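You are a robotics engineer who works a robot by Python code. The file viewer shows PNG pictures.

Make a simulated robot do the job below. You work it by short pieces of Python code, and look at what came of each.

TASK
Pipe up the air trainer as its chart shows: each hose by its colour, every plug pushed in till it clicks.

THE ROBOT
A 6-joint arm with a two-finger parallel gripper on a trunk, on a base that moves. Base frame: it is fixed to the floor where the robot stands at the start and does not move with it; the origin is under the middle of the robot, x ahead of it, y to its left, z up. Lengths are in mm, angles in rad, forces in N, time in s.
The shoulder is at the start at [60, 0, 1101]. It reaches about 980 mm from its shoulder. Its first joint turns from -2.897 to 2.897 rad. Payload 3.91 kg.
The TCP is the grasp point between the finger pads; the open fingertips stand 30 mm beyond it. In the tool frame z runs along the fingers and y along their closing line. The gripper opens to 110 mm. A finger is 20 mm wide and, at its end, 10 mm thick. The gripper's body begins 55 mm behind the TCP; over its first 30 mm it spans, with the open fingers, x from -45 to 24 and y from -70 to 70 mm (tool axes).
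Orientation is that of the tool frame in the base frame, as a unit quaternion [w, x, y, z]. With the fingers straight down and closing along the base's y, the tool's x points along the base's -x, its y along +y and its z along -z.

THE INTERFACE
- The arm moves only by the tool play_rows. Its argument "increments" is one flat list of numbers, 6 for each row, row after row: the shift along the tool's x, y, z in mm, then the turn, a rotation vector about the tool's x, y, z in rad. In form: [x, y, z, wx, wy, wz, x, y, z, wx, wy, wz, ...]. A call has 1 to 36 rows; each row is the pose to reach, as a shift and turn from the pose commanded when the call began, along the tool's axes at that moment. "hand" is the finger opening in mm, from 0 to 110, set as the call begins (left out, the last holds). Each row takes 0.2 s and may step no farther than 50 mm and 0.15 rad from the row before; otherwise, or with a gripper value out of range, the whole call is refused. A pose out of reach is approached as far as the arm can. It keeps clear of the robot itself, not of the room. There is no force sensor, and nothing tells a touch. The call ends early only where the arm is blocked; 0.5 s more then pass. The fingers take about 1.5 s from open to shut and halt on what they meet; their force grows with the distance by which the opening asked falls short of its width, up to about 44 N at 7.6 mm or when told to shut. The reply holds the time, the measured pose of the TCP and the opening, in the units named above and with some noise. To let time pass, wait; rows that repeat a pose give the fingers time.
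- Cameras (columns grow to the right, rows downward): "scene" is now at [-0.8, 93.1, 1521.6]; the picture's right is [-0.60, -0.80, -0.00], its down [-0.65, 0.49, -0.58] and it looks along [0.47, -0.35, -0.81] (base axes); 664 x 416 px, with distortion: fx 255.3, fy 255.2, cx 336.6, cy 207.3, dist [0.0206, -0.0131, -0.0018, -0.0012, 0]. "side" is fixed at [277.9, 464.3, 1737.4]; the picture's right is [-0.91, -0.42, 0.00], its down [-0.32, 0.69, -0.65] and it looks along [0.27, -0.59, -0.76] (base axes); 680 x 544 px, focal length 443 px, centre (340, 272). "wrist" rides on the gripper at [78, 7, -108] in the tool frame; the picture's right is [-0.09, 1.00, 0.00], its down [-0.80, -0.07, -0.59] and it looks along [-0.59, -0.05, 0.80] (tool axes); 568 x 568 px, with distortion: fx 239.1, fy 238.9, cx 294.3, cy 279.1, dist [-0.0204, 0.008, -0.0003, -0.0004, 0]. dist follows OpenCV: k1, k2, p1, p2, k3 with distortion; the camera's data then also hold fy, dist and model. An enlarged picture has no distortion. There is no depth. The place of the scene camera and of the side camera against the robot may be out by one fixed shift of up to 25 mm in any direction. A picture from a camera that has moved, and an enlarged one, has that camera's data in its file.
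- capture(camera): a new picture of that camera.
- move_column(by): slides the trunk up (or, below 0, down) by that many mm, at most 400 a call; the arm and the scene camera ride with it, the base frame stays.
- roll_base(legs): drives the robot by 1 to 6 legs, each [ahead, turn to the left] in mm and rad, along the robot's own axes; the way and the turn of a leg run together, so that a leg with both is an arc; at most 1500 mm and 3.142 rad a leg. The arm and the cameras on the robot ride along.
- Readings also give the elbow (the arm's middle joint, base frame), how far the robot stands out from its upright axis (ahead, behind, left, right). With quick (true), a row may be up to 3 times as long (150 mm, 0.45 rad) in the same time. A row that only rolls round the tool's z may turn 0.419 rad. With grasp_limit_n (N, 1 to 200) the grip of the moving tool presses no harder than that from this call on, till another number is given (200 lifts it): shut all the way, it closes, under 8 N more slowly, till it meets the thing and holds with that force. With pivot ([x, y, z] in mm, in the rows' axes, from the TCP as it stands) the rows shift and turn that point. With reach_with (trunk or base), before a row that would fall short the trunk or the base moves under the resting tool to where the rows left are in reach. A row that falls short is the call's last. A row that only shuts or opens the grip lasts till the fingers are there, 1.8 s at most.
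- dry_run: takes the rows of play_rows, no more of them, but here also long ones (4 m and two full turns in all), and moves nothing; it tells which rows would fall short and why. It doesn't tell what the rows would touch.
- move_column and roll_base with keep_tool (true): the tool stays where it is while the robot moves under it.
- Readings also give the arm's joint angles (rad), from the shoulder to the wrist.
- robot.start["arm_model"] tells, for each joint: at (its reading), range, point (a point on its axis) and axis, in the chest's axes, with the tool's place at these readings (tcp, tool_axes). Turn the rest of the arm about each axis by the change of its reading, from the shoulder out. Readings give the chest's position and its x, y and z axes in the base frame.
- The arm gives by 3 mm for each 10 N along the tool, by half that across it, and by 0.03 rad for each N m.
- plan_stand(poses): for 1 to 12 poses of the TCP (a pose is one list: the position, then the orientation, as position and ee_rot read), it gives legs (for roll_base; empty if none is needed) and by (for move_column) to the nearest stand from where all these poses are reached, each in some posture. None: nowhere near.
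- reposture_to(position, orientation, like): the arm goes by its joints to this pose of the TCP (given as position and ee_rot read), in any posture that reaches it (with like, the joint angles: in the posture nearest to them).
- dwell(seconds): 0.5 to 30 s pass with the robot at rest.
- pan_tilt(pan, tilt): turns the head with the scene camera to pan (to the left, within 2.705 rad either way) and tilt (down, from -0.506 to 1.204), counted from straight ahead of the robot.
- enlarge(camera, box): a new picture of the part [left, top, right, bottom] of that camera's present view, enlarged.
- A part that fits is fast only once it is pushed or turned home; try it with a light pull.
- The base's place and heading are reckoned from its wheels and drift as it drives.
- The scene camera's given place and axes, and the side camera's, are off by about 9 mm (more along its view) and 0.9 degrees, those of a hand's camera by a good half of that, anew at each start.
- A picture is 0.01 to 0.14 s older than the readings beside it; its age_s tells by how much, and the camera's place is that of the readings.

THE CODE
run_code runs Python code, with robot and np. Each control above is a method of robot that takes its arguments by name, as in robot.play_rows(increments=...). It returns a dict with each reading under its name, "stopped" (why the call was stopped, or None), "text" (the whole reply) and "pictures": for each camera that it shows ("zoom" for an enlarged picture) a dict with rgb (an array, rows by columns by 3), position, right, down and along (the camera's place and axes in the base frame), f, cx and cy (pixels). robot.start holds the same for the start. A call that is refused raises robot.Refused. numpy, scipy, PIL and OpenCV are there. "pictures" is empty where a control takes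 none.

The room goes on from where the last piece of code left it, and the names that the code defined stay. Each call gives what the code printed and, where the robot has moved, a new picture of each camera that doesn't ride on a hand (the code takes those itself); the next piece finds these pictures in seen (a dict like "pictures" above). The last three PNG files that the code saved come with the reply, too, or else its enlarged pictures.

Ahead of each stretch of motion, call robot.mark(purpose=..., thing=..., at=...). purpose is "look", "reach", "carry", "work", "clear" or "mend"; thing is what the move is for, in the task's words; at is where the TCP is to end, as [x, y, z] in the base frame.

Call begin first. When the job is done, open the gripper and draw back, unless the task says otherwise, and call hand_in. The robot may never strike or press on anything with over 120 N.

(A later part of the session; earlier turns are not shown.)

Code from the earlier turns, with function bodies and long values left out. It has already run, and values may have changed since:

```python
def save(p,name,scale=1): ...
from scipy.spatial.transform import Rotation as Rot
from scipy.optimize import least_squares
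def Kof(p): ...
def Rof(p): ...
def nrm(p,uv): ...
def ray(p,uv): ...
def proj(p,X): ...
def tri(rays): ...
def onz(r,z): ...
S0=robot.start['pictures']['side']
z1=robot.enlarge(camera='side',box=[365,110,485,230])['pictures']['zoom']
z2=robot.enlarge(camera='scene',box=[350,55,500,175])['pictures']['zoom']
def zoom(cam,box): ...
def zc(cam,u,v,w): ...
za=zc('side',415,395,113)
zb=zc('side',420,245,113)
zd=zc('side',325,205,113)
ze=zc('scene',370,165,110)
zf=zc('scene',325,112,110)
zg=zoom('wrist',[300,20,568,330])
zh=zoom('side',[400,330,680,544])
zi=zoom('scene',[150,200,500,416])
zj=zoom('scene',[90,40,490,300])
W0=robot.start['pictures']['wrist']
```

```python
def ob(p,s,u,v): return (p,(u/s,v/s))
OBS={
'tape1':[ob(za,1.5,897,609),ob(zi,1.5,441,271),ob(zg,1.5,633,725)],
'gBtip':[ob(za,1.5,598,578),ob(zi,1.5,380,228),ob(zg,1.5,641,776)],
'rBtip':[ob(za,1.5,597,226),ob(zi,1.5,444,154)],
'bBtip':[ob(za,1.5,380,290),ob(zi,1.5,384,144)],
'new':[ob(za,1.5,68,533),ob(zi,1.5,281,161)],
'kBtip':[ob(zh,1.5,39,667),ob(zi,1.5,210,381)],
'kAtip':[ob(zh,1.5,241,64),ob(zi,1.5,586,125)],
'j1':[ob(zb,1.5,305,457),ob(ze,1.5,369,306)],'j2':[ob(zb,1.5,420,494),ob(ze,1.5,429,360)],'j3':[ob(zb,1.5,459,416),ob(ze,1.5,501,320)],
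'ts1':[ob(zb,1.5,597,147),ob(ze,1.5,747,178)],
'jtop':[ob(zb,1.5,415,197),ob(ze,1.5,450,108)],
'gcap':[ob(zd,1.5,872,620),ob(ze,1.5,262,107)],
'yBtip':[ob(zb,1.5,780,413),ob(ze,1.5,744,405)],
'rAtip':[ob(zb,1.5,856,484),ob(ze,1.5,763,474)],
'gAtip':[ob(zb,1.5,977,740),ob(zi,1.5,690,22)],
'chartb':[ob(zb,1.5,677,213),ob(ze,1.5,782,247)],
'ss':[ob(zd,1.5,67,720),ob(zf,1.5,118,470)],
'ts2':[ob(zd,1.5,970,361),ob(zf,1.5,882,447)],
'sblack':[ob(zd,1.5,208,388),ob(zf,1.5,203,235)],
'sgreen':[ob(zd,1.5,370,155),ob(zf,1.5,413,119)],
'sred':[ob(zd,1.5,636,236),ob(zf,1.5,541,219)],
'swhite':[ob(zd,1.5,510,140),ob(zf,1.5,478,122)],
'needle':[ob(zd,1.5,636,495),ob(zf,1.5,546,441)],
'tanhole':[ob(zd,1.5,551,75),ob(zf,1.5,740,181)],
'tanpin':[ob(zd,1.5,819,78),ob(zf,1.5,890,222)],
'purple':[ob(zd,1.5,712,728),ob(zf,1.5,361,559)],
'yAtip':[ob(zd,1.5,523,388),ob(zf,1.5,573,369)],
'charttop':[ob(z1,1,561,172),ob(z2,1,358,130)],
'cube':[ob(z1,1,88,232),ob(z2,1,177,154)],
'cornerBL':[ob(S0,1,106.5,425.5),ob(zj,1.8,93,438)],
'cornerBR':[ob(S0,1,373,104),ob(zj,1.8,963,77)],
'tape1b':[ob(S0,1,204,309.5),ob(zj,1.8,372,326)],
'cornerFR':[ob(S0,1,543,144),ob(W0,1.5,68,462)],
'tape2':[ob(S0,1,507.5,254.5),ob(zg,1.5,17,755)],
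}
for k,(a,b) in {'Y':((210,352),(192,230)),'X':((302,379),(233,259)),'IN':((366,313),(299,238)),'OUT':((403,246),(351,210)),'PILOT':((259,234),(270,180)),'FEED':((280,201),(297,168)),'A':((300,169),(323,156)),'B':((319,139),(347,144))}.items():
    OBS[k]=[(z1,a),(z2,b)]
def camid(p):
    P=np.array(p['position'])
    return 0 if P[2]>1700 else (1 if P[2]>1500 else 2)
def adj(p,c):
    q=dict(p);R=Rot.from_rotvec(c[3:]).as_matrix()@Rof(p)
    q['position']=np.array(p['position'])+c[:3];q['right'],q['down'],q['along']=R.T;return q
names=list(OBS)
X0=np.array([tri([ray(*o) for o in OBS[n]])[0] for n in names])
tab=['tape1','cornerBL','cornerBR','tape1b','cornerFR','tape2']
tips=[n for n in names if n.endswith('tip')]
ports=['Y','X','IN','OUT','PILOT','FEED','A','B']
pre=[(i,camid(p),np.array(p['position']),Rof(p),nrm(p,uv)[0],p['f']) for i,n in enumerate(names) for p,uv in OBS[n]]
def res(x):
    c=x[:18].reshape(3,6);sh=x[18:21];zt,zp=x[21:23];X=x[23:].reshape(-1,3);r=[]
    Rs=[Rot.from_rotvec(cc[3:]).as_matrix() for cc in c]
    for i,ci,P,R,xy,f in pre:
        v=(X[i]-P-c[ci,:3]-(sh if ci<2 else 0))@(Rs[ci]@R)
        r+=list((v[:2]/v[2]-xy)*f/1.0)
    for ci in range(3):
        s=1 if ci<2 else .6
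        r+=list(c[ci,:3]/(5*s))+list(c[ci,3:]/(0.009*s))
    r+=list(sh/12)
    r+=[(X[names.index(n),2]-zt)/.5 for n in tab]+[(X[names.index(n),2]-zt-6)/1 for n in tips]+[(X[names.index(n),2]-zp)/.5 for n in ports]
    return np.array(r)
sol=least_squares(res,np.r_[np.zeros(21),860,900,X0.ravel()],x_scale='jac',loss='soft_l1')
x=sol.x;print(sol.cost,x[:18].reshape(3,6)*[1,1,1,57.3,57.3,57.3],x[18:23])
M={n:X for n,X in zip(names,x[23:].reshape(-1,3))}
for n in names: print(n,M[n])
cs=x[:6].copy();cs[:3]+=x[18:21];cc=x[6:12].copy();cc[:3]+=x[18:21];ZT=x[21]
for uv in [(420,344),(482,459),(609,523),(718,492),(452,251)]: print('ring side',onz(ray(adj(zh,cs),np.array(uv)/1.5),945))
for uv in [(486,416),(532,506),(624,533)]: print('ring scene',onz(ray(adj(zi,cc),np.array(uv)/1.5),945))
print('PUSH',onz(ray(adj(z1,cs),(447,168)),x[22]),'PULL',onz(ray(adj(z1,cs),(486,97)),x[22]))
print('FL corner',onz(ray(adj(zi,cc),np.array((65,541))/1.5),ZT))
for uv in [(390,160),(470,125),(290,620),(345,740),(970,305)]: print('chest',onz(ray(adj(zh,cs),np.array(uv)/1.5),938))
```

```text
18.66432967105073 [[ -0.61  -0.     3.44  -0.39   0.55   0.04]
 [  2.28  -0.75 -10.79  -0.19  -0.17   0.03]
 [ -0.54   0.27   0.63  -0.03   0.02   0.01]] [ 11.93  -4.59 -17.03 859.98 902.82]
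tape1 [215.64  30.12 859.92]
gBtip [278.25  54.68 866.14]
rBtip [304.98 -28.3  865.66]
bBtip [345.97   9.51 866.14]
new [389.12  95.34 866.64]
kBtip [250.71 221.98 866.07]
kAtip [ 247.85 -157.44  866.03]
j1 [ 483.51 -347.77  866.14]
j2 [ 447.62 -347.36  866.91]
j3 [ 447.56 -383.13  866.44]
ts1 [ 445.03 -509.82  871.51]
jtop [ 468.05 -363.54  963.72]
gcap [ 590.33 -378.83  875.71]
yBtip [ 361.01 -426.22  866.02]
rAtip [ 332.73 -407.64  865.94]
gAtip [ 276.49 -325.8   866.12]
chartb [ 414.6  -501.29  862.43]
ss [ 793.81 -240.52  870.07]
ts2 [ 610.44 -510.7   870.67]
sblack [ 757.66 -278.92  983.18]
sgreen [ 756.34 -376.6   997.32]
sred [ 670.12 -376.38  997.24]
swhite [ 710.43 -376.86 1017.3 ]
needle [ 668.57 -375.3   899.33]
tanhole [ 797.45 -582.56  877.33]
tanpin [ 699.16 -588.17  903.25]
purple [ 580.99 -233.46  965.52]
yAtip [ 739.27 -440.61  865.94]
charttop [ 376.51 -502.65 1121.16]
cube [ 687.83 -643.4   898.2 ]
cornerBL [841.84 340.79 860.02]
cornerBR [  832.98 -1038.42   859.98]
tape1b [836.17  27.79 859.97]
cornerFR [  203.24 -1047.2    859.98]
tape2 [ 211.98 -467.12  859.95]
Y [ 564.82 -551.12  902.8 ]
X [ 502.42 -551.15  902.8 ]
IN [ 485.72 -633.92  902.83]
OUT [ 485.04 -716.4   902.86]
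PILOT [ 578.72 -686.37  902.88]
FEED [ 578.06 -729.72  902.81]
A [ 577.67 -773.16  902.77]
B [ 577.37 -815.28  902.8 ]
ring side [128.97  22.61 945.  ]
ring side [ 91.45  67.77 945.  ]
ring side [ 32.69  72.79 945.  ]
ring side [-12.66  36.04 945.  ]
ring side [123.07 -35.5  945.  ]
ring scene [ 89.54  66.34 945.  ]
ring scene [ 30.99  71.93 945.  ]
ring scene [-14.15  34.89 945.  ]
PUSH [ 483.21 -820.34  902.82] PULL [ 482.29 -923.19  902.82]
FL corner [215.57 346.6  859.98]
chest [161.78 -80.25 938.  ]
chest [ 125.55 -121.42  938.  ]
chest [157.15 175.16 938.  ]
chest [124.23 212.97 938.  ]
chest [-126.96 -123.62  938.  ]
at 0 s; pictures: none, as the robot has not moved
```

```python
SA=adj(S0,cs)
print('chart TR',onz(ray(SA,(509,76.5)),1121),'BL',onz(ray(SA,(505.5,240)),862),'BR',onz(ray(SA,(531,161)),862))
for uv in [(118,408),(361,481),(350,51),(555,100)]: print('screw',onz(ray(adj(z1,cs),uv),871))
def ony(r,y): o,d=r; return o+d*(y-o[1])/d[1]
for uv in [(603,291),(651,296),(483,626),(511,651),(600,235),(470,620)]: print('vent',ony(ray(zg,np.array(uv)/1.5),-130))
for uv in [(440,465),(510,500)]: print('leg',onz(ray(zg,np.array(uv)/1.5),0))
AM=robot.start['arm_model']
JA=np.array(AM['at']);JP=np.array(AM['point']);JX=np.array(AM['axis']);JR=np.array(AM['range'])
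T0=np.array(AM['tcp']);R0=np.array(AM['tool_axes']).T
act=[0,1,3,4,5,6]
def fk(q,chest=np.zeros(3),Rc=np.eye(3)):
    R=Rc.copy();t=np.array(chest,float);pts=[]
    for i in range(7):
        pts.append(R@JP[i]+t)
        if i==2: continue
        Ri=Rot.from_rotvec(JX[i]/np.linalg.norm(JX[i])*(q[i]-JA[i])).as_matrix()
        t=t+R@(JP[i]-Ri@JP[i]);R=R@Ri
    return R@T0+t,R@R0,np.array(pts)
def ik(P,R,q0,chest,Rc=np.eye(3),lim=True):
    def f(v):
        q=np.zeros(7);q[act]=v;p,r,_=fk(q,chest,Rc)
        return np.r_[p-P,200*Rot.from_matrix(r@R.T).as_rotvec()]
    lo,hi=JR[act,0],JR[act,1]
    s=least_squares(f,np.clip(np.array(q0)[act],lo+1e-3,hi-1e-3),bounds=(lo,hi),max_nfev=60)
    q=np.zeros(7);q[act]=s.x;return q,np.linalg.norm(s.fun)
def az(a): a=np.radians(a);return np.array([np.cos(a),np.sin(a),0.])
UP=np.array([0,0,1.])
def Rgrasp(heading,beta,pitch=0):
    # plug tip direction d (heading, pitch down); camera on the tip side
    b=np.radians(beta);p=np.radians(pitch)
    d=az(heading)*np.cos(p)-UP*np.sin(p); n=-UP*np.cos(p)-az(heading)*np.sin(p)
    z=d*np.cos(b)+n*np.sin(b); x=d*np.sin(b)-n*np.cos(b)
    return np.array([x,np.cross(z,x),z]).T
def Rins(lean,beta): return Rgrasp(lean,beta,90)
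print(Rins(90,40),fk(JA,[1.5,0,1101.2])[0])
def segd(a,b,c,d):
    s=np.linspace(0,1,25)[:,None];A=a+(b-a)*s;B=c+(d-c)*np.linspace(0,1,40)[:,None]
    return np.linalg.norm(A[:,None]-B[None],axis=2).min()
CT=(np.array([376,-502,1121.]),np.array([371,-860,1121.]))
PORT={n:M[n].copy() for n in ports};PORT['PUSH']=np.array([483.2,-820.3,902.8]);PORT['PULL']=np.array([482.3,-923.2,902.8])
def best(P,R,ch):
    out=[]
    wc=P-205*R[:,2];a=-np.arctan2(wc[1]-ch[1],wc[0]-ch[0]-60)
    for q5 in(0,):
      for q7 in(-2,0,2):
        q,e=ik(P,R,[a,.4,0,1.3,q5,1,q7],ch)
        out.append((e,q))
    e,q=min(out,key=lambda t:t[0]);pts=fk(q,ch)[2]
    return e,q,segd(pts[4],pts[5],*CT),segd(pts[5],P,*CT),pts
for ch in ([20,-400,1180],[20,-500,1180]):
  print('chest',ch)
  T=[]
  for n,ls in {'B':(135,90,45),'PULL':(90,60),'PUSH':(90,),'A':(135,),'FEED':(135,45,0),'OUT':(90,),'IN':(90,),'X':(90,135),'Y':(90,)}.items():
    for l in ls:
        R=Rins(l,40);T.append((n+str(l),PORT[n]+13*UP-20*R[:,2],R))
  for n,p,h in [('gB',(278,30),90),('gA',(276,-300),-90),('rB',(305,-52),90),('kB',(250,198),90),('kA',(248,-133),-90),('bB',(370,10),180),('bA',(710,5),0),('yB',(386,-427),180),('free',(740,-930),-35),('free2',(770,-800),-10)]:
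        R=Rgrasp(h,40);T.append((n,np.array([*p,866])-20*R[:,2],R))
  R=Rins(135,40);T.append(('high',np.array([660,-850,1300.]),R))
  for n,P,R in T:
    e,q,d1,d2,pts=best(P,R,np.array(ch,float));print(n,round(e,1),q[act],round(d1),round(d2),pts[5].round())
```

```text
chart TR [ 370.88 -907.98 1121.  ] BL [ 228.38 -517.26  862.  ] BR [ 224.84 -924.83  862.  ]
screw [ 609.81 -509.61  871.  ]
screw [ 445.14 -510.37  871.  ]
screw [ 605.16 -994.46  871.  ]
screw [ 440.34 -996.12  871.  ]
vent [ -86.64 -130.    876.5 ]
vent [ -86.68 -130.    909.23]
vent [ 109.52 -130.    876.74]
vent [ 109.48 -130.    910.16]
vent [-109.9  -130.    860.04]
vent [ 112.99 -130.    861.72]
leg [286.67 308.83   0.  ]
leg [367.52 464.47   0.  ]
[[ 0.    1.   -0.  ]
 [ 0.77 -0.   -0.64]
 [-0.64  0.   -0.77]] [ -57.  -422.8 1167.1]
chest [20, -400, 1180]
B135 0.0 [ 0.67  0.85  1.89  0.25 -0.31 -0.15] 87 107 [ 475. -713. 1088.]
B90 0.0 [ 0.5   0.94  1.67  1.79 -0.62 -0.89] 165 206 [ 577. -671. 1088.]
B45 0.0 [ 0.48  1.14  1.18 -0.73  1.18  2.28] 198 281 [ 680. -713. 1088.]
PULL90 0.0 [ 0.76  0.92  1.72 -1.6   0.49  2.29] 90 115 [ 482. -779. 1088.]
PULL60 0.0 [ 0.7   1.02  1.45 -1.02  0.83  2.18] 139 182 [ 555. -798. 1088.]
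PUSH90 0.0 [ 0.6   0.83  1.94 -1.7   0.56  2.56] 95 114 [ 483. -676. 1088.]
A135 0.0 [ 0.6   0.82  1.97  0.34 -0.37 -0.17] 88 107 [ 475. -671. 1088.]
FEED135 0.0 [ 0.52  0.8   2.05  0.42 -0.42 -0.18] 90 107 [ 476. -627. 1088.]
FEED45 0.0 [ 0.36  1.07  1.35 -0.69  1.16  2.42] 214 281 [ 680. -627. 1088.]
FEED0 0.0 [ 0.47  1.27  0.89 -0.3   1.62  2.75] 194 289 [ 723. -730. 1088.]
OUT90 0.0 [ 0.4   0.78  2.1  -1.65  0.64  2.74] 99 115 [ 485. -572. 1088.]
IN90 0.0 [ 0.22  0.76  2.18 -1.54  0.68  2.82] 102 115 [ 486. -489. 1088.]
X90 0.0 [ 0.02  0.77  2.15 -1.33  0.72  2.81] 151 158 [ 502. -407. 1088.]
X135 0.0 [ 0.15  0.71  2.44  0.63 -0.71  0.01] 58 67 [ 400. -449. 1088.]
Y90 0.0 [ 0.01  0.83  1.96 -1.19  0.76  2.62] 191 211 [ 565. -406. 1088.]
gB 0.0 [-0.92  0.95  2.35  2.56  1.   -0.12] 382 389 [ 278. -142. 1011.]
gA 0.0 [-0.95  0.95  2.33 -0.7   0.77  0.11] 395 340 [ 276. -128. 1011.]
rB 0.0 [-0.66  0.96  2.45  2.38  1.06 -0.25] 298 307 [ 305. -224. 1011.]
kB 0.0 [-1.19  0.99  1.97  2.69  0.71  0.1 ] 521 554 [ 250.   26. 1011.]
kA 0.0 [-1.21  1.    1.93 -0.32  1.07 -0.08] 529 472 [ 248.   39. 1011.]
bB 0.0 [-0.73  1.17  1.39  0.55  1.34  0.38] 437 547 [ 542.   10. 1011.]
bA 0.0 [-0.72  1.16  1.42 -1.85  0.56 -0.73] 435 543 [ 538.    5. 1011.]
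yB 0.0 [ 0.06  1.01  1.91 -0.05  1.1  -0.01] 171 215 [ 558. -427. 1011.]
free 0.0 [ 0.69  1.29  1.1  -0.48 -0.14 -2.72] 119 253 [ 599. -831. 1011.]
free2 0.0 [0.62 1.21 1.29 2.06 0.38 0.76] 137 253 [ 600. -770. 1011.]
high 0.0 [ 0.63  0.53  1.28 -0.16  0.65  0.25] 377 340 [ 567. -757. 1457.]
chest [20, -500, 1180]
B135 0.0 [ 0.49  0.79  2.07  0.45 -0.44 -0.18] 91 107 [ 475. -713. 1088.]
B90 0.0 [ 0.33  0.88  1.82 -1.34  0.67  2.43] 172 206 [ 577. -671. 1088.]
B45 0.0 [ 0.34  1.06  1.38 -0.69  1.16  2.44] 217 281 [ 680. -713. 1088.]
PULL90 0.0 [ 0.61  0.84  1.94 -1.7   0.56  2.56] 95 115 [ 482. -779. 1088.]
PULL60 0.0 [ 0.56  0.93  1.69 -1.06  0.83  2.4 ] 149 182 [ 555. -798. 1088.]
PUSH90 0.0 [ 0.41  0.78  2.1  -1.66  0.63  2.74] 99 114 [ 483. -676. 1088.]
A135 0.0 [ 0.41  0.78  2.13  0.53 -0.49 -0.19] 92 107 [ 475. -671. 1088.]
FEED135 0.0 [ 0.31  0.76  2.17  0.63 -0.52 -0.19] 93 107 [ 476. -627. 1088.]
FEED45 0.0 [ 0.21  1.01  1.48 -0.63  1.16  2.56] 226 281 [ 680. -627. 1088.]
FEED0 0.0 [ 0.34  1.16  1.14 -0.22  1.51  2.89] 219 289 [ 723. -730. 1088.]
OUT90 0.0 [ 0.18  0.76  2.19 -1.51  0.69  2.84] 102 115 [ 485. -572. 1088.]
IN90 0.0 [-0.03  0.76  2.2  -1.33  0.72  2.87] 103 115 [ 486. -489. 1088.]
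X90 0.0 [-0.22  0.78  2.12 -1.1   0.78  2.8 ] 148 158 [ 502. -407. 1088.]
X135 0.0 [-0.16  0.71  2.44  0.94 -0.7   0.01] 59 67 [ 400. -449. 1088.]
Y90 0.0 [-0.19  0.84  1.93 -1.01  0.84  2.64] 187 211 [ 565. -406. 1088.]
gB 0.0 [-1.07  0.96  2.12  2.61  0.82  0.04] 368 389 [ 278. -142. 1011.]
gA 0.0 [-1.09  0.97  2.09 -0.45  0.95 -0.05] 380 340 [ 276. -128. 1011.]
rB 0.0 [-0.89  0.95  2.27  2.5   0.93 -0.06] 292 307 [ 305. -224. 1011.]
kB 0.0 [-1.26  1.08  1.65  2.62  0.5   0.26] 476 554 [ 250.   26. 1011.]
kA 0.0 [-1.27  1.1   1.61 -0.24  1.3  -0.13] 482 472 [ 248.   39. 1011.]
bB 0.0 [-0.83  1.32  1.02  0.61  1.49  0.56] 387 547 [ 542.   10. 1011.]
bA 0.0 [-0.83  1.3   1.06 -1.43  0.61 -1.13] 386 543 [ 538.    5. 1011.]
yB 0.0 [-0.15  1.01  1.89  0.13  1.11  0.04] 166 215 [ 558. -427. 1011.]
free 3.0 [ 0.56  1.17  1.4   0.17 -0.3   3.  ] 148 255 [ 601. -829. 1011.]
free2 0.0 [ 0.48  1.13  1.52 -0.6  -0.42 -2.79] 158 253 [ 600. -770. 1011.]
high 0.0 [ 0.49  0.39  1.5  -0.34  0.61  0.51] 382 340 [ 567. -757. 1457.]
at 0 s; pictures: none, as the robot has not moved
```

```python
robot.mark(purpose='reach',thing='green hose',at=[-58,-903,1228])
r=robot.move_column(by=60); print(r['text'])
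r=robot.roll_base(legs=[[0,1.571],[-480,0],[0,-1.571]]); print(r['text'])
last=r
```

```text
clock: 1.3
position: [-59.0, -422.5, 1224.8]
ee_rot: [0.001, 0.0, 1.0, -0.001]
grip_width: 109.8
joint angles: [1.845, 0.126, 0.0, 1.88, 0.0, 1.134, -1.845]
elbow: [36.1, -85.1, 1556.1]
trunk travel left (down, up): [-586.0, 24.0]
robot x, y, heading: [2.8, -5.1, 0.002]
stands out: [260.0, 260.0, 263.0, 493.0]
chest position: [-0.2, 0.1, 1160.3]
chest axes: [[1.0, 0.0, 0.0001], [0.0, 1.0, 0.0], [-0.0001, 0.0, 1.0]]
head pan, tilt: [-0.644, 0.948]
clock: 13.3
position: [-79.6, -916.2, 1226.9]
ee_rot: [0.0, -0.004, 1.0, 0.0]
grip_width: 109.8
joint angles: [1.847, 0.122, 0.0, 1.881, 0.0, 1.136, -1.845]
elbow: [13.3, -573.0, 1553.3]
trunk travel left (down, up): [-586.0, 24.0]
robot x, y, heading: [-25.5, -491.7, 0.011]
stands out: [260.0, 260.0, 263.0, 492.0]
chest position: [-23.5, -492.2, 1160.9]
chest axes: [[1.0, 0.0074, 0.0003], [-0.0074, 1.0, 0.0002], [-0.0003, -0.0002, 1.0]]
head pan, tilt: [-0.644, 0.948]
at 13 s; pictures: scene, side
```

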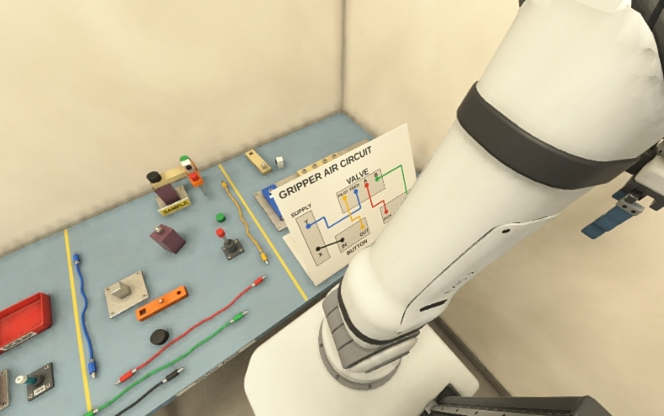

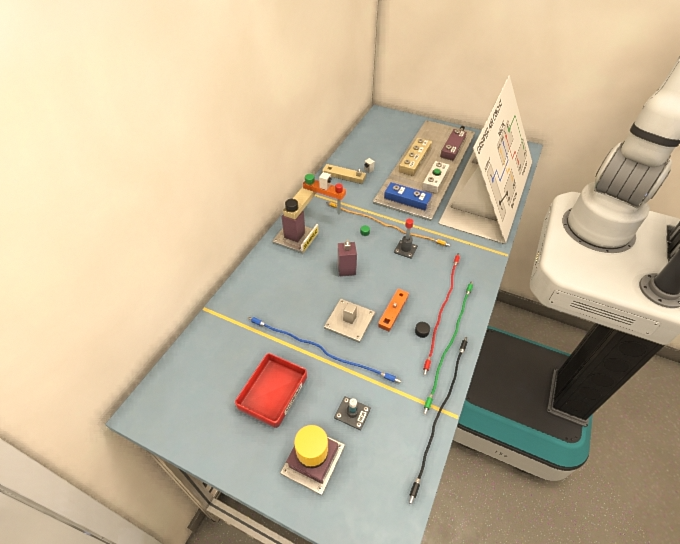

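```python
C1=seen['scene'];print({k:v for k,v in C1.items() if k!='rgb'}); print(seen['side']['position'],seen['side']['along'])
y1=zoom('scene',[250,115,430,295]); save(y1,'a.png',1.6)
y2=zoom('scene',[130,140,320,330]); save(y2,'b.png',1.6)
y3=zoom('scene',[0,220,280,416]); save(y3,'c.png',1.6)
```

```text
{'position': array([ -25.1, -400.3, 1581.4]), 'right': array([-0.59, -0.8 , -0.  ]), 'down': array([-0.65,  0.48, -0.58]), 'along': array([ 0.47, -0.35, -0.81]), 'f': 255.3, 'cx': 336.6, 'cy': 207.3, 'fy': 255.2, 'dist': array([ 0.02, -0.01, -0.  , -0.  ,  0.  ]), 'model': 'radial', 'age_s': 0.042}
[ 277.9  464.4 1737.4] [ 0.27 -0.59 -0.76]
at 13 s; pictures: a.png, b.png, c.png
```

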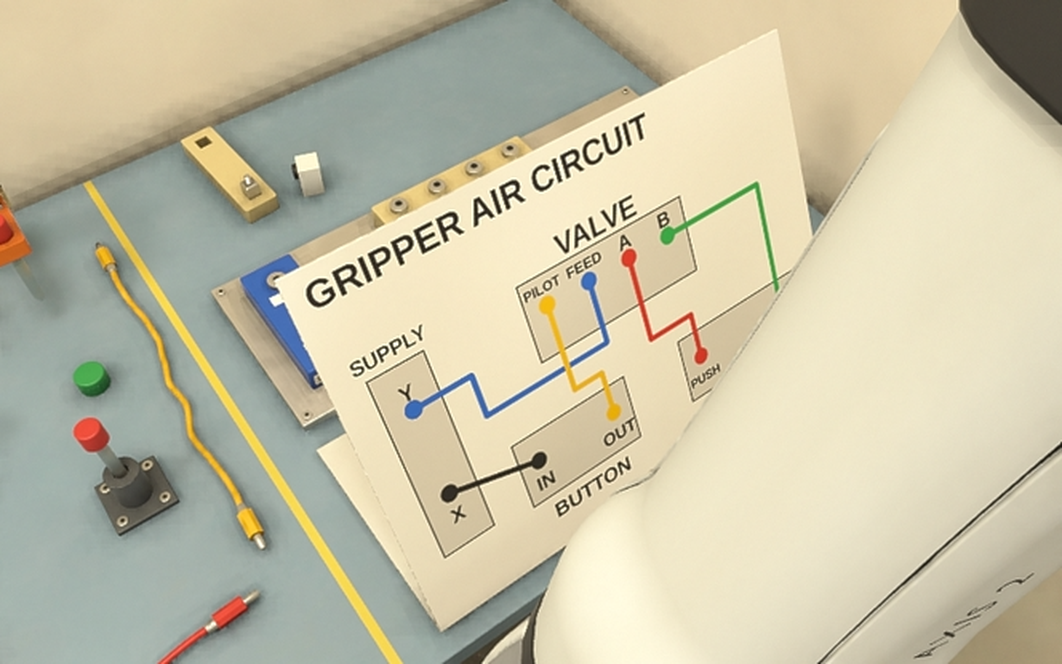

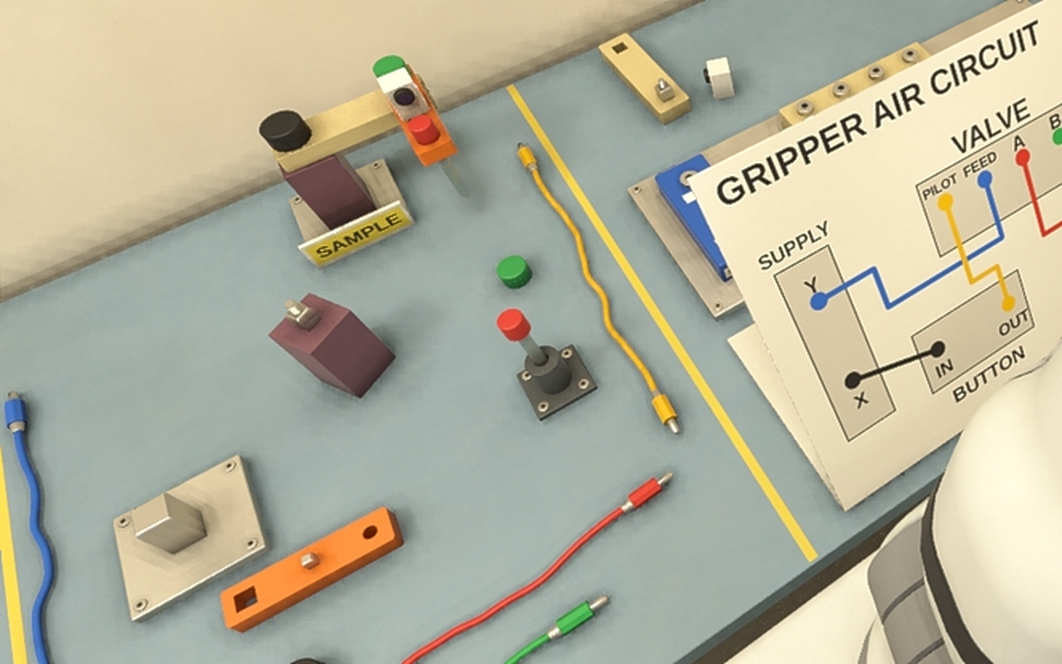

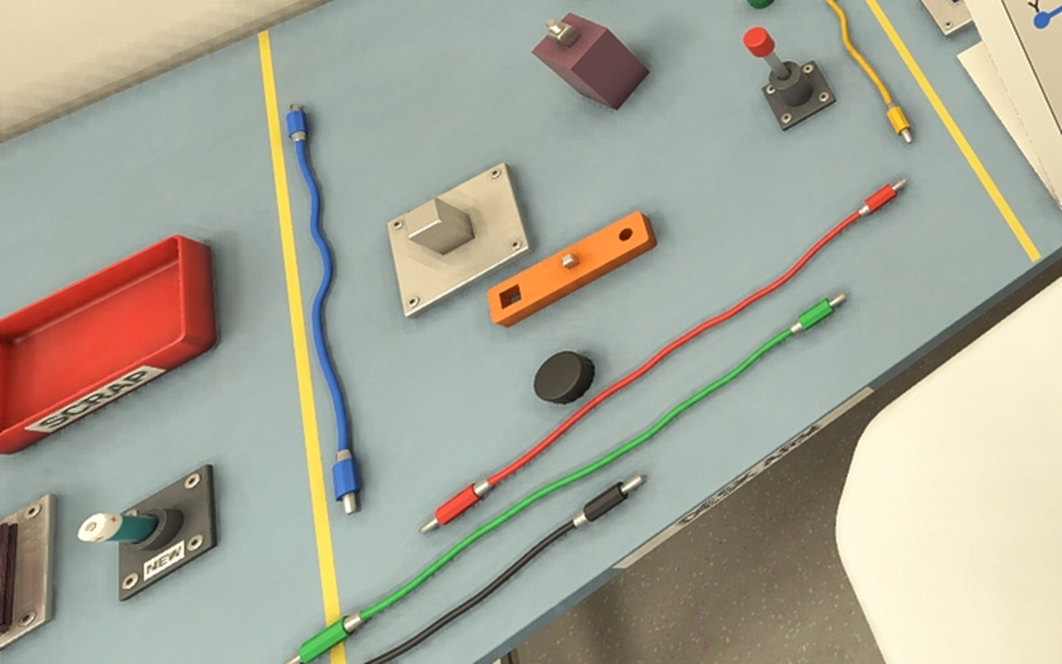

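```python
NEW={'PILOT':ob(y1,1.6,399,204),'FEED':ob(y1,1.6,437,186),'A':ob(y1,1.6,473,167),'B':ob(y1,1.6,510,149),'ts2':ob(y1,1.6,221,292),'ts1':ob(y1,1.6,308,415),
'j1':ob(y1,1.6,109,488),'j2':ob(y1,1.6,122,521),'j3':ob(y1,1.6,164,499),'jtop':ob(y1,1.6,88,430),'gcap':ob(y1,1.6,90,374),'yBtip':ob(y1,1.6,263,547),'rAtip':ob(y1,1.6,258,594),
'charttop':ob(y1,1.6,277,277),'chartb':ob(y1,1.6,317,451),'tanhole':ob(y1,1.6,203,142),'yAtip':ob(y1,1.6,98,243),'tape2':ob(y2,1.6,813,559),'gAtip':ob(y2,1.6,607,599),
'sblack':ob(y2,1.6,283,127),'sgreen':ob(y2,1.6,389,66),'sred':ob(y2,1.6,421,127),'purple':ob(y2,1.6,290,305),'rBtip':ob(y3,1.6,421,530),'bBtip':ob(y3,1.6,351,512),'kAtip':ob(y3,1.6,644,480),'tape1b':ob(y3,1.6,263,32),'new':ob(y3,1.6,193,481)}
pre2=[(names.index(n),np.array(p['position']),Rof(p),nrm(p,uv)[0],p['f']) for n,(p,uv) in NEW.items()]
PV=np.array([-24,-492,0.])
def drift(X,d): return (np.array(X)-PV)@Rot.from_rotvec([0,0,d[2]]).as_matrix().T+PV+[d[0],d[1],0]
def res2(xx):
    x=xx[:-3];d=xx[-3:];r=list(res(x));c=x[:18].reshape(3,6);X=drift(x[23:].reshape(-1,3),d);Rs=Rot.from_rotvec(c[1,3:]).as_matrix()
    for i,P,R,xy,f in pre2:
        v=(X[i]-P-c[1,:3]-x[18:21])@(Rs@R); r+=list((v[:2]/v[2]-xy)*f)
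    return np.array(r+list(d/[20,20,.03]))
sol=least_squares(res2,np.r_[x,0,0,0],x_scale='jac',loss='soft_l1')
xx=sol.x;print(sol.cost,xx[:18].reshape(3,6)*[1,1,1,57.3,57.3,57.3],xx[18:23],xx[-3:]*[1,1,57.3])
DR=xx[-3:];M={n:X for n,X in zip(names,drift(xx[23:-3].reshape(-1,3),DR))}
cs=xx[:6].copy();cs[:3]+=xx[18:21];cc=xx[6:12].copy();cc[:3]+=xx[18:21];ZT=xx[21];ZP=xx[22]
def side_fix(p):
    q=dict(p);q['position']=S0['position'];q['right'],q['down'],q['along']=S0['right'],S0['down'],S0['along']
    q=adj(q,cs);q['position']=drift(q['position'],DR);R=Rot.from_rotvec([0,0,DR[2]]).as_matrix()@Rof(q);q['right'],q['down'],q['along']=R.T;return q
def scene_fix(p): return adj(p,cc)
PORT={n:M[n].copy() for n in ports}
PORT['PUSH']=onz(ray(side_fix(z1),(447,168)),ZP);PORT['PULL']=onz(ray(side_fix(z1),(486,97)),ZP)
for n in names: print(n,M[n])
print(PORT['PUSH'],PORT['PULL'])
for n,(p,s,a,b) in {'gA':(y2,1.6,(607,599),(551,634)),'rA':(y2,1.6,(672,477),(623,509)),'yB':(y2,1.6,(676,432),(654,391)),'kA':(y3,1.6,(644,480),(577,522)),'bB':(y3,1.6,(351,512),(343,450))}.items():
    A=onz(ray(scene_fix(p),np.array(a)/s),ZT+6);B=onz(ray(scene_fix(p),np.array(b)/s),ZT+6);print(n,A,B,np.linalg.norm(A-B),np.degrees(np.arctan2(*(A-B)[1::-1])))
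print(onz(ray(scene_fix(y1),np.array((777,30))/1.6),M['charttop'][2]))
```

```text
71.01071846503959 [[ -1.21   1.43   3.78  -0.52   0.27   0.12]
 [  2.84  -2.02 -12.19  -0.33  -0.34  -0.03]
 [ -0.47   0.18   0.59  -0.21   0.02  -0.07]] [  9.51  -2.98 -14.66 857.85 900.39] [-16.09   7.49  -0.22]
tape1 [202.89  35.   857.8 ]
gBtip [265.92  59.44 864.02]
rBtip [292.66 -24.11 863.88]
bBtip [333.99  13.48 863.85]
new [377.61 100.39 865.82]
kBtip [238.7  227.93 863.89]
kAtip [ 234.12 -154.84  863.36]
j1 [ 472.31 -348.9   862.95]
j2 [ 435.65 -347.16  864.92]
j3 [ 435.26 -382.79  864.91]
ts1 [ 433.03 -512.74  868.33]
jtop [ 455.86 -363.63  962.36]
gcap [ 579.85 -380.21  873.54]
yBtip [ 348.13 -426.46  863.82]
rAtip [ 319.44 -407.1   863.95]
gAtip [ 263.08 -324.17  864.03]
chartb [ 402.16 -503.26  859.74]
ss [ 785.83 -241.35  868.33]
ts2 [ 599.93 -513.74  868.57]
sblack [ 748.69 -279.77  982.4 ]
sgreen [ 746.94 -378.23  997.08]
sred [ 659.71 -377.51  996.74]
swhite [ 700.39 -378.14 1017.19]
needle [ 658.74 -376.83  897.78]
tanhole [ 788.98 -587.54  875.81]
tanpin [ 689.46 -592.8   901.6 ]
purple [ 569.9  -232.37  964.8 ]
yAtip [ 730.7  -443.99  863.75]
charttop [ 362.79 -504.42 1120.67]
cube [ 678.   -648.86  896.37]
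cornerBL [835.56 345.18 857.87]
cornerBR [  824.77 -1051.5    857.84]
tape1b [830.46  28.89 857.84]
cornerFR [  187.68 -1049.3    857.86]
tape2 [ 197.78 -462.43  857.87]
Y [ 553.84 -554.98  900.39]
X [ 490.68 -554.49  900.38]
IN [ 473.62 -638.27  900.4 ]
OUT [ 472.75 -721.92  900.43]
PILOT [ 567.89 -692.82  900.39]
FEED [ 567.03 -736.45  900.37]
A [ 566.6  -780.24  900.41]
B [ 566.26 -823.6   900.33]
[ 470.71 -827.26  900.39] [ 469.57 -931.61  900.39]
gA [ 261.9  -323.72  863.85] [ 263.6  -280.89  863.85] 42.86338037961703 -92.27142712307291
rA [ 317.18 -405.42  863.85] [ 316.65 -362.62  863.85] 42.80215355386707 -89.29936246212431
yB [ 349.75 -425.86  863.85] [ 394.22 -428.16  863.85] 44.5259621556091 177.04797321917454
kA [ 231.78 -155.94  863.85] [ 234.4  -111.08  863.85] 44.93454963456554 -93.33464396604417
bB [333.56  13.32 863.85] [379.18  12.51 863.85] 45.62936571608598 178.97879048594288
[ 358.07 -921.42 1120.67]
at 13 s; pictures: none, as the robot has not moved
```

```python
def q2R(q): return Rot.from_quat([q[1],q[2],q[3],q[0]]).as_matrix()
def R2q(R): q=Rot.from_matrix(R).as_quat();return [float(q[3]),float(q[0]),float(q[1]),float(q[2])]
r=robot.capture(camera='wrist');print(r.keys(),r['text'])
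for i in range(4):
    r=robot.capture(camera='wrist');p=r['pictures']['wrist'];print(p['position'],np.array(p['along'])*100,r.get('position'),r.get('ee_rot'))
p=zoom('wrist',[100,100,200,200]);print(p['position'],np.array(p['along'])*100,p['f'],p['cx'],p['cy'])
from scipy.spatial.transform import Slerp
ST={'P':np.array(last['position']),'R':q2R(last['ee_rot']),'q':np.array(last['joint angles']),'ch':np.array(last['chest position']),'Rc':np.array(last['chest axes']).T}
print(fk(ST['q'],ST['ch'],ST['Rc'])[:2],ST)
```

```text
dict_keys(['stopped', 'text', 'taken', 'pictures']) taken
[-157.9 -908.9 1335.6] [ 59.17  -4.8  -80.47] None None
[-157.9 -908.9 1335.6] [ 59.17  -4.8  -80.47] None None
[-157.9 -908.9 1335.6] [ 59.17  -4.8  -80.47] None None
[-157.9 -908.9 1335.6] [ 59.17  -4.8  -80.47] None None
[-157.9 -908.9 1335.6] [ 59.17  -4.8  -80.47] 1333.0 1095.6 1011.1
(array([ -79.87, -914.63, 1227.78]), array([[-1.  , -0.01, -0.  ],
       [-0.01,  1.  , -0.  ],
       [ 0.  , -0.  , -1.  ]])) {'P': array([ -79.6, -916.2, 1226.9]), 'R': array([[-1.  , -0.01,  0.  ],
       [-0.01,  1.  ,  0.  ],
       [-0.  ,  0.  , -1.  ]]), 'q': array([ 1.85,  0.12,  0.  ,  1.88,  0.  ,  1.14, -1.84]), 'ch': array([ -23.5, -492.2, 1160.9]), 'Rc': array([[ 1.  , -0.01, -0.  ],
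       [ 0.01,  1.  , -0.  ],
       [ 0.  ,  0.  ,  1.  ]])}
at 13 s; pictures: 030_zoom.png
```

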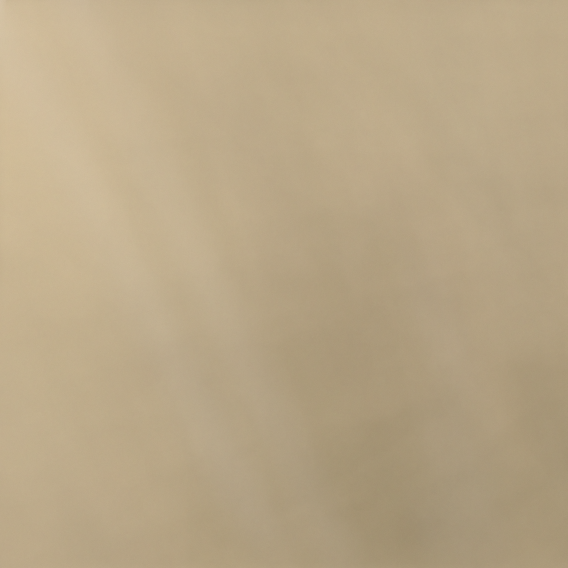

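```python
f1=zoom('wrist',[120,215,230,325]);f2=zoom('wrist',[360,205,470,315])
save(np.hstack([f1['rgb'],f2['rgb']]),'a.png',1.3)
im=np.hstack([f1['rgb'],f2['rgb']]).astype(float);save(np.clip(im*2.0,0,255).astype('uint8'),'a.png',1.4)
f3=zoom('scene',[560,130,664,260]);save(f3,'b.png',1.5)
Wn=robot.capture(camera='wrist')['pictures']['wrist']
for w,P,R in((W0,robot.start['position'],q2R(robot.start['ee_rot'])),(Wn,ST['P'],ST['R'])):
    print(R.T@(w['position']-P)); print((R.T@Rof(w)).T*100)
```

```text
[  78.49    7.09 -106.27]
[[ -8.8   99.61  -0.1 ]
 [-80.17  -7.14 -59.34]
 [-59.12  -5.14  80.49]]
[  78.24    7.93 -108.7 ]
[[ -8.79  99.61   0.06]
 [-80.17  -7.03 -59.36]
 [-59.13  -5.27  80.47]]
at 13 s; pictures: a.png, b.png
```

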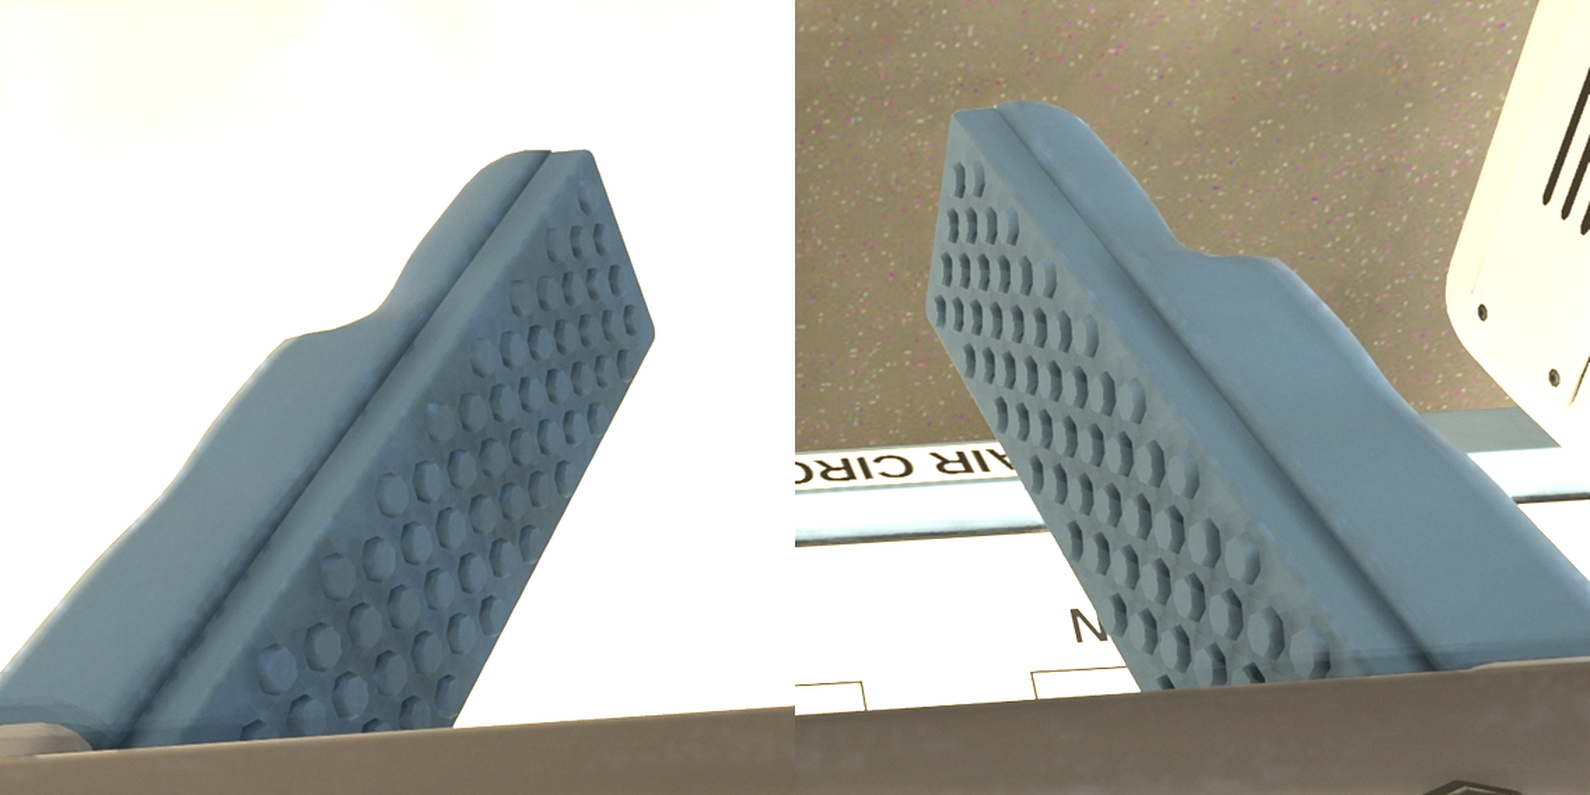

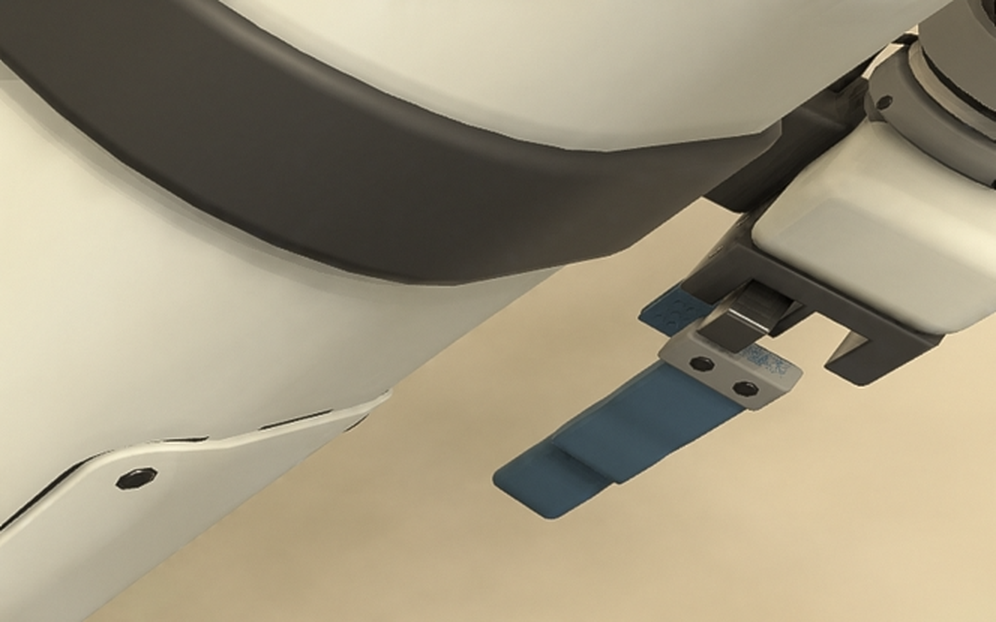

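```python
MT0=np.array([78.3,7.4,-107.6]); MR0=Rot.from_matrix([q2R(robot.start['ee_rot']).T@Rof(W0),ST['R'].T@Rof(Wn)]).mean().as_matrix()
def intool(p,MT=None,MR=None):
    q=dict(p);q['position']=MT0 if MT is None else MT;q['right'],q['down'],q['along']=(MR0 if MR is None else MR).T;return q
for uv in [(590,150),(657,335),(180,738),(453,727)]: print(ony(ray(intool(f1),np.array(uv)/1.4),-55))
for uv in [(953,112),(926,318),(1362,676),(1143,691)]: print(ony(ray(intool(f2),(np.array(uv)-[795.2,0])/1.4),55))

def FK(q): return fk(q,ST['ch'],ST['Rc'])
def IK(P,R,q0): return ik(P,R,q0,ST['ch'],ST['Rc'])
def ang(Ra,Rb): return np.linalg.norm(Rot.from_matrix(Ra.T@Rb).as_rotvec())
def resample(Ps,Rs,vmax=40,wmax=0.13,ramp=3):
    # dense path -> rows at even pace with soft start and stop
    Ps=np.array(Ps);Rs=Rot.from_matrix(np.array(Rs))
    dl=np.linalg.norm(np.diff(Ps,axis=0),axis=1)/vmax;da=(Rs[:-1].inv()*Rs[1:]).magnitude()/wmax
    s=np.r_[0,np.cumsum(np.maximum(np.maximum(dl,da),1e-7))];L=s[-1]
    n=1
    while True:
        k=np.arange(n);w=np.minimum(1,np.minimum(k+1,n-k)/(ramp+.0))
        if w.sum()>=L: break
        n+=1
    t=np.minimum(np.cumsum(w)/w.sum()*L,L)
    return [(np.array([np.interp(x,s,Ps[:,i]) for i in range(3)]),Slerp(s,Rs)([x]).as_matrix()[0]) for x in t]
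from scipy.interpolate import PchipInterpolator
def jpath(qs,n=120):
    qs=np.array(qs);d=np.r_[0,np.cumsum(np.linalg.norm(np.diff(qs,axis=0),axis=1))]
    Q=PchipInterpolator(d,qs)(np.linspace(0,d[-1],n)) if len(qs)>2 else qs[0]+np.linspace(0,1,n)[:,None]*(qs[1]-qs[0])
    F=[FK(q) for q in Q];return [f[0] for f in F],[f[1] for f in F],Q
def anchor(Ps,Rs,P1=None,R1=None):
    # bend the dense path so that it starts at the commanded pose (and ends at P1,R1)
    n=len(Ps);u=np.linspace(0,1,n);d0=ST['P']-Ps[0];w0=Rot.from_matrix(ST['R']@Rs[0].T).as_rotvec()
    d1=np.zeros(3) if P1 is None else P1-Ps[-1];w1=np.zeros(3) if R1 is None else Rot.from_matrix(R1@Rs[-1].T).as_rotvec()
    return [P+d0*(1-a)+d1*a for P,a in zip(Ps,u)],[Rot.from_rotvec(w0*(1-a)+w1*a).as_matrix()@R for R,a in zip(Rs,u)]
def cpath(wps,n=30,smooth=0):
    Ps=[ST['P']];Rs=[ST['R']]
    for P,R in wps:
        P0,Ra=Ps[-1],Rs[-1];w=Rot.from_matrix(R@Ra.T).as_rotvec()
        for a in np.linspace(0,1,n+1)[1:]:
            Ps.append(P0+(np.array(P)-P0)*a);Rs.append(Rot.from_rotvec(w*a).as_matrix()@Ra)
    if smooth:
        N=len(Ps);P2=[];R2=[];RR=Rot.from_matrix(np.array(Rs))
        for i in range(N):
            h=min(smooth,i,N-1-i);P2.append(np.mean(Ps[i-h:i+h+1],axis=0));R2.append(RR[i-h:i+h+1].mean().as_matrix())
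        Ps,Rs=P2,R2
    return Ps,Rs
def incs(rows):
    out=[]
    for P,R in rows: out+=list(ST['R'].T@(P-ST['P']))+list(Rot.from_matrix(ST['R'].T@R).as_rotvec())
    return [float(v) for v in out]
CT=(M['charttop'],np.array([358.,-921,1120.7]))
def track(rows,show=3):
    q=ST['q'].copy();worst=0
    for i,(P,R) in enumerate(rows):
        q2,e=IK(P,R,q);pts=FK(q2)[2];dq=np.abs(q2-q).max();q=q2;worst=max(worst,e)
        if show and(i%show==0 or i==len(rows)-1 or e>.5 or dq>.35): print(i,P.round(),q[act],'e%.1f dq%.2f chart fore %d tool %d'%(e,dq,segd(pts[4],pts[5],*CT),segd(pts[5],P+30*R[:,2],*CT)))
    return q
LOG=[]
def toolpose(w):
    R=Rof(w)@MR0.T;return np.array(w['position'])-R@MT0,R
def play(rows,hand=None,quiet=False,**kw):
    global last
    while rows:
        n=36
        k=0
        for k in range(min(36,len(rows))):
            if ang(ST['R'],rows[k][1])>3.0: k-=1;break
        part,rows=rows[:k+1],rows[k+1:]
        a=dict(kw)
        if hand is not None: a['hand']=float(hand)
        r=robot.play_rows(increments=incs(part),**a);last=r
        ST['q']=np.array(r['joint angles']);ST['ch']=np.array(r['chest position']);ST['Rc']=np.array(r['chest axes']).T
        ST['P'],ST['R']=part[-1];Pm,Rm=np.array(r['position']),q2R(r['ee_rot'])
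        w=r['pictures'].get('wrist') or robot.capture(camera='wrist')['pictures']['wrist']
        LOG.append((ST['P'],ST['R'],Pm,Rm,{k:v for k,v in w.items() if k!='rgb'},ST['q'],ST['ch'],ST['Rc']))
        Pc,Rc=toolpose(w)
        if not quiet: print('t',r['clock'],'cmd',ST['P'],'meas-cmd',Pm-ST['P'],'cam-cmd',Pc-ST['P'],'rot mrad',1000*Rot.from_matrix(Rc@ST['R'].T).as_rotvec(),'grip',r['grip_width'],'q',ST['q'][act],'chest',ST['ch'])
        if r['stopped']:
            print('STOPPED',r['stopped'],r['text']);ST['P'],ST['R']=Pm,Rm;return r
    return r
Rl=Rot.from_rotvec([0,0,np.radians(-35)]).as_matrix()@np.diag([-1.,1,-1])
Pl=np.array([400,-680,1225.])
ql,e=IK(Pl,Rl,[.5,.3,0,1.6,0,1.2,0]);print(ql,e)
rows=resample(*anchor(*jpath([ST['q'],ql])[:2],Pl,Rl));track(rows)
print(robot.dry_run(increments=incs(rows))['text'])
```

```text
[ 18.36 -55.    25.98]
[ -0.67 -55.    26.45]
[ 18.2  -55.   -43.52]
[ -0.95 -55.   -23.78]
[17.53 55.   28.76]
[-2.08 55.   28.45]
[ 16.56  55.   -42.04]
[ -1.93  55.   -22.49]
[ 0.49  0.06  0.    1.97 -0.    1.12  0.13] 5.092306624268925e-13
0 [ -67. -919. 1227.] [ 1.82  0.13  1.88 -0.    1.14 -1.8 ] e0.0 dq0.04 chart fore 526 tool 431
3 [  35. -926. 1227.] [ 1.58  0.11  1.89  0.    1.13 -1.46] e0.0 dq0.13 chart fore 448 tool 331
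6 [ 149. -905. 1226.] [ 1.31  0.1   1.91  0.    1.13 -1.07] e0.0 dq0.13 chart fore 374 tool 222
9 [ 252. -854. 1226.] [ 1.04  0.09  1.93  0.    1.12 -0.68] e0.0 dq0.13 chart fore 328 tool 130
12 [ 338. -777. 1226.] [ 0.77  0.07  1.95  0.    1.12 -0.27] e0.0 dq0.13 chart fore 310 tool 77
15 [ 395. -692. 1225.] [ 0.52  0.06  1.97 -0.    1.12  0.09] e0.0 dq0.09 chart fore 311 tool 81
16 [ 400. -680. 1225.] [ 0.49  0.06  1.97 -0.    1.12  0.13] e0.0 dq0.05 chart fore 311 tool 84
every row is in reach
at 13 s; pictures: scene, side
```

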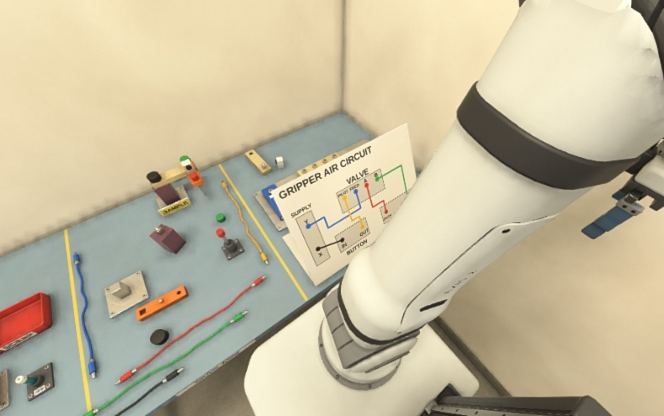

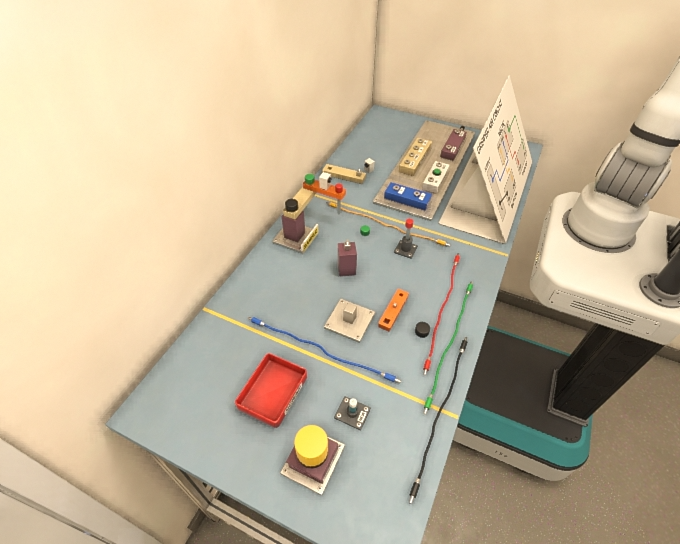

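```python
robot.mark(purpose='reach',thing='green hose',at=[400,-680,1225])
r=play(rows)
print(r['pictures'].keys())
V1=robot.capture(camera='wrist')['pictures']['wrist'];save(V1,'a.png',1.5)
uv=proj(V1,[PORT[n] for n in PORT]);print(dict(zip(PORT,uv)))
```

```text
t 17.0 cmd [ 400. -680. 1225.] meas-cmd [ 1.8  0.6 -1.1] cam-cmd [1.93 0.33 0.17] rot mrad [1.51 0.88 0.63] grip 109.8 q [0.48 0.06 1.97 0.   1.12 0.14] chest [ -23.2 -491.9 1160.9]
dict_keys([])
{'Y': array([403.99, 185.73]), 'X': array([387.43, 154.85]), 'IN': array([338.85, 180.75]), 'OUT': array([300.98, 210.57]), 'PILOT': array([342.45, 237.08]), 'FEED': array([324.38, 249.16]), 'A': array([307.51, 260.68]), 'B': array([291.86, 271.37]), 'PUSH': array([259.82, 242.49]), 'PULL': array([225.5 , 269.68])}
at 17 s; pictures: scene, side, a.png
```

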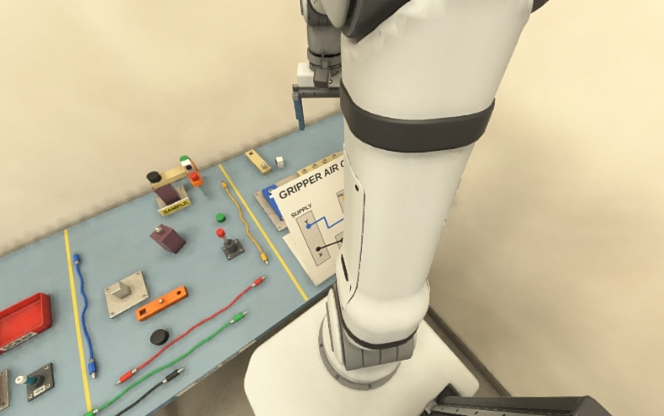

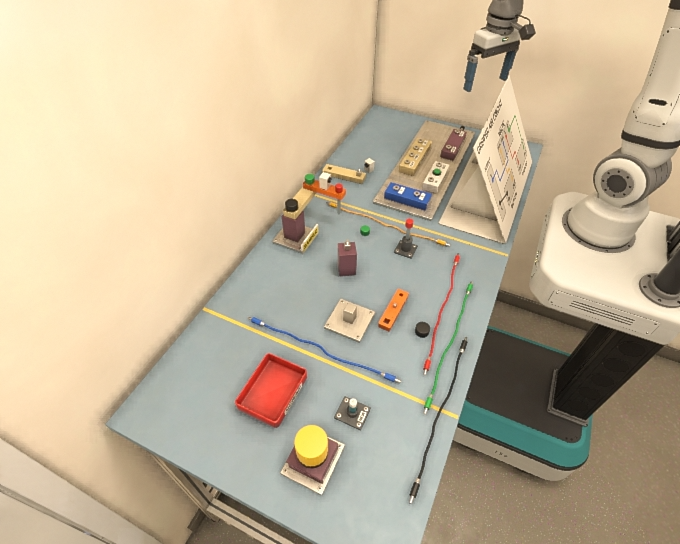

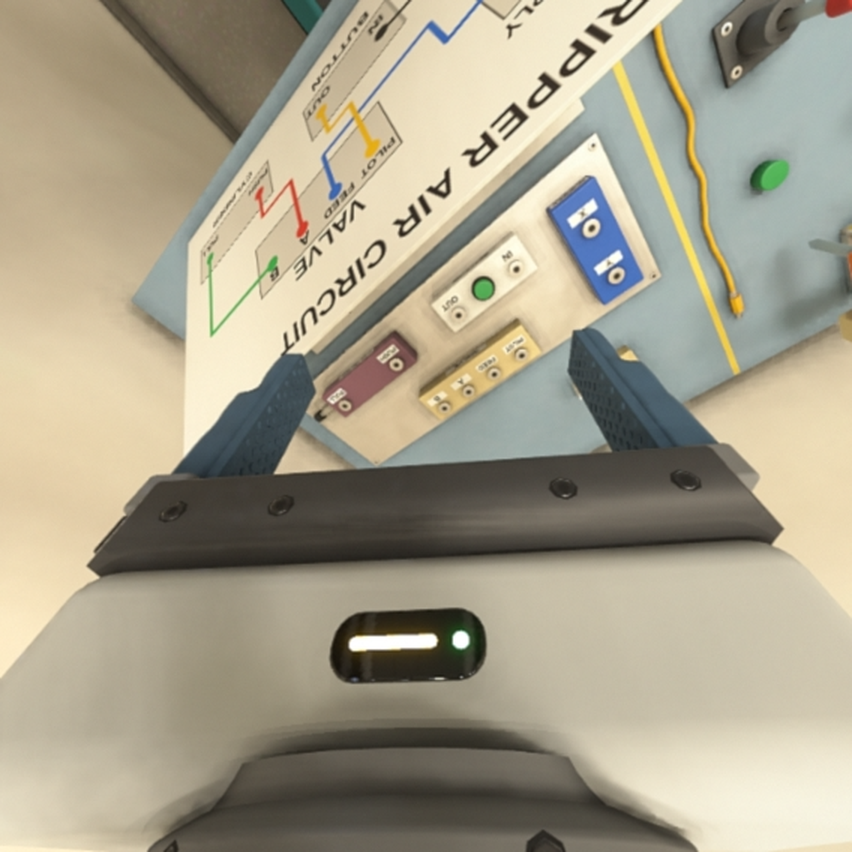

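```python
VIEWS=[]
def tiles(cam,centres,w=None):
    w=w or {'wrist':95,'side':114,'scene':111}[cam]
    return [zc(cam,u,v,w) for u,v in centres]
T1=tiles('wrist',[(410,150),(340,205),(300,260),(240,265),(490,60),(490,190)])
save(np.vstack([np.hstack([t['rgb'] for t in T1[:3]]),np.hstack([t['rgb'] for t in T1[3:]])]),'a.png',1)
g1=zc('side',500,50,114);save(g1,'b.png',1.5)
g2=zc('scene',320,95,111);save(g2,'c.png',1.5)
```

```text
at 17 s; pictures: a.png, b.png, c.png
```

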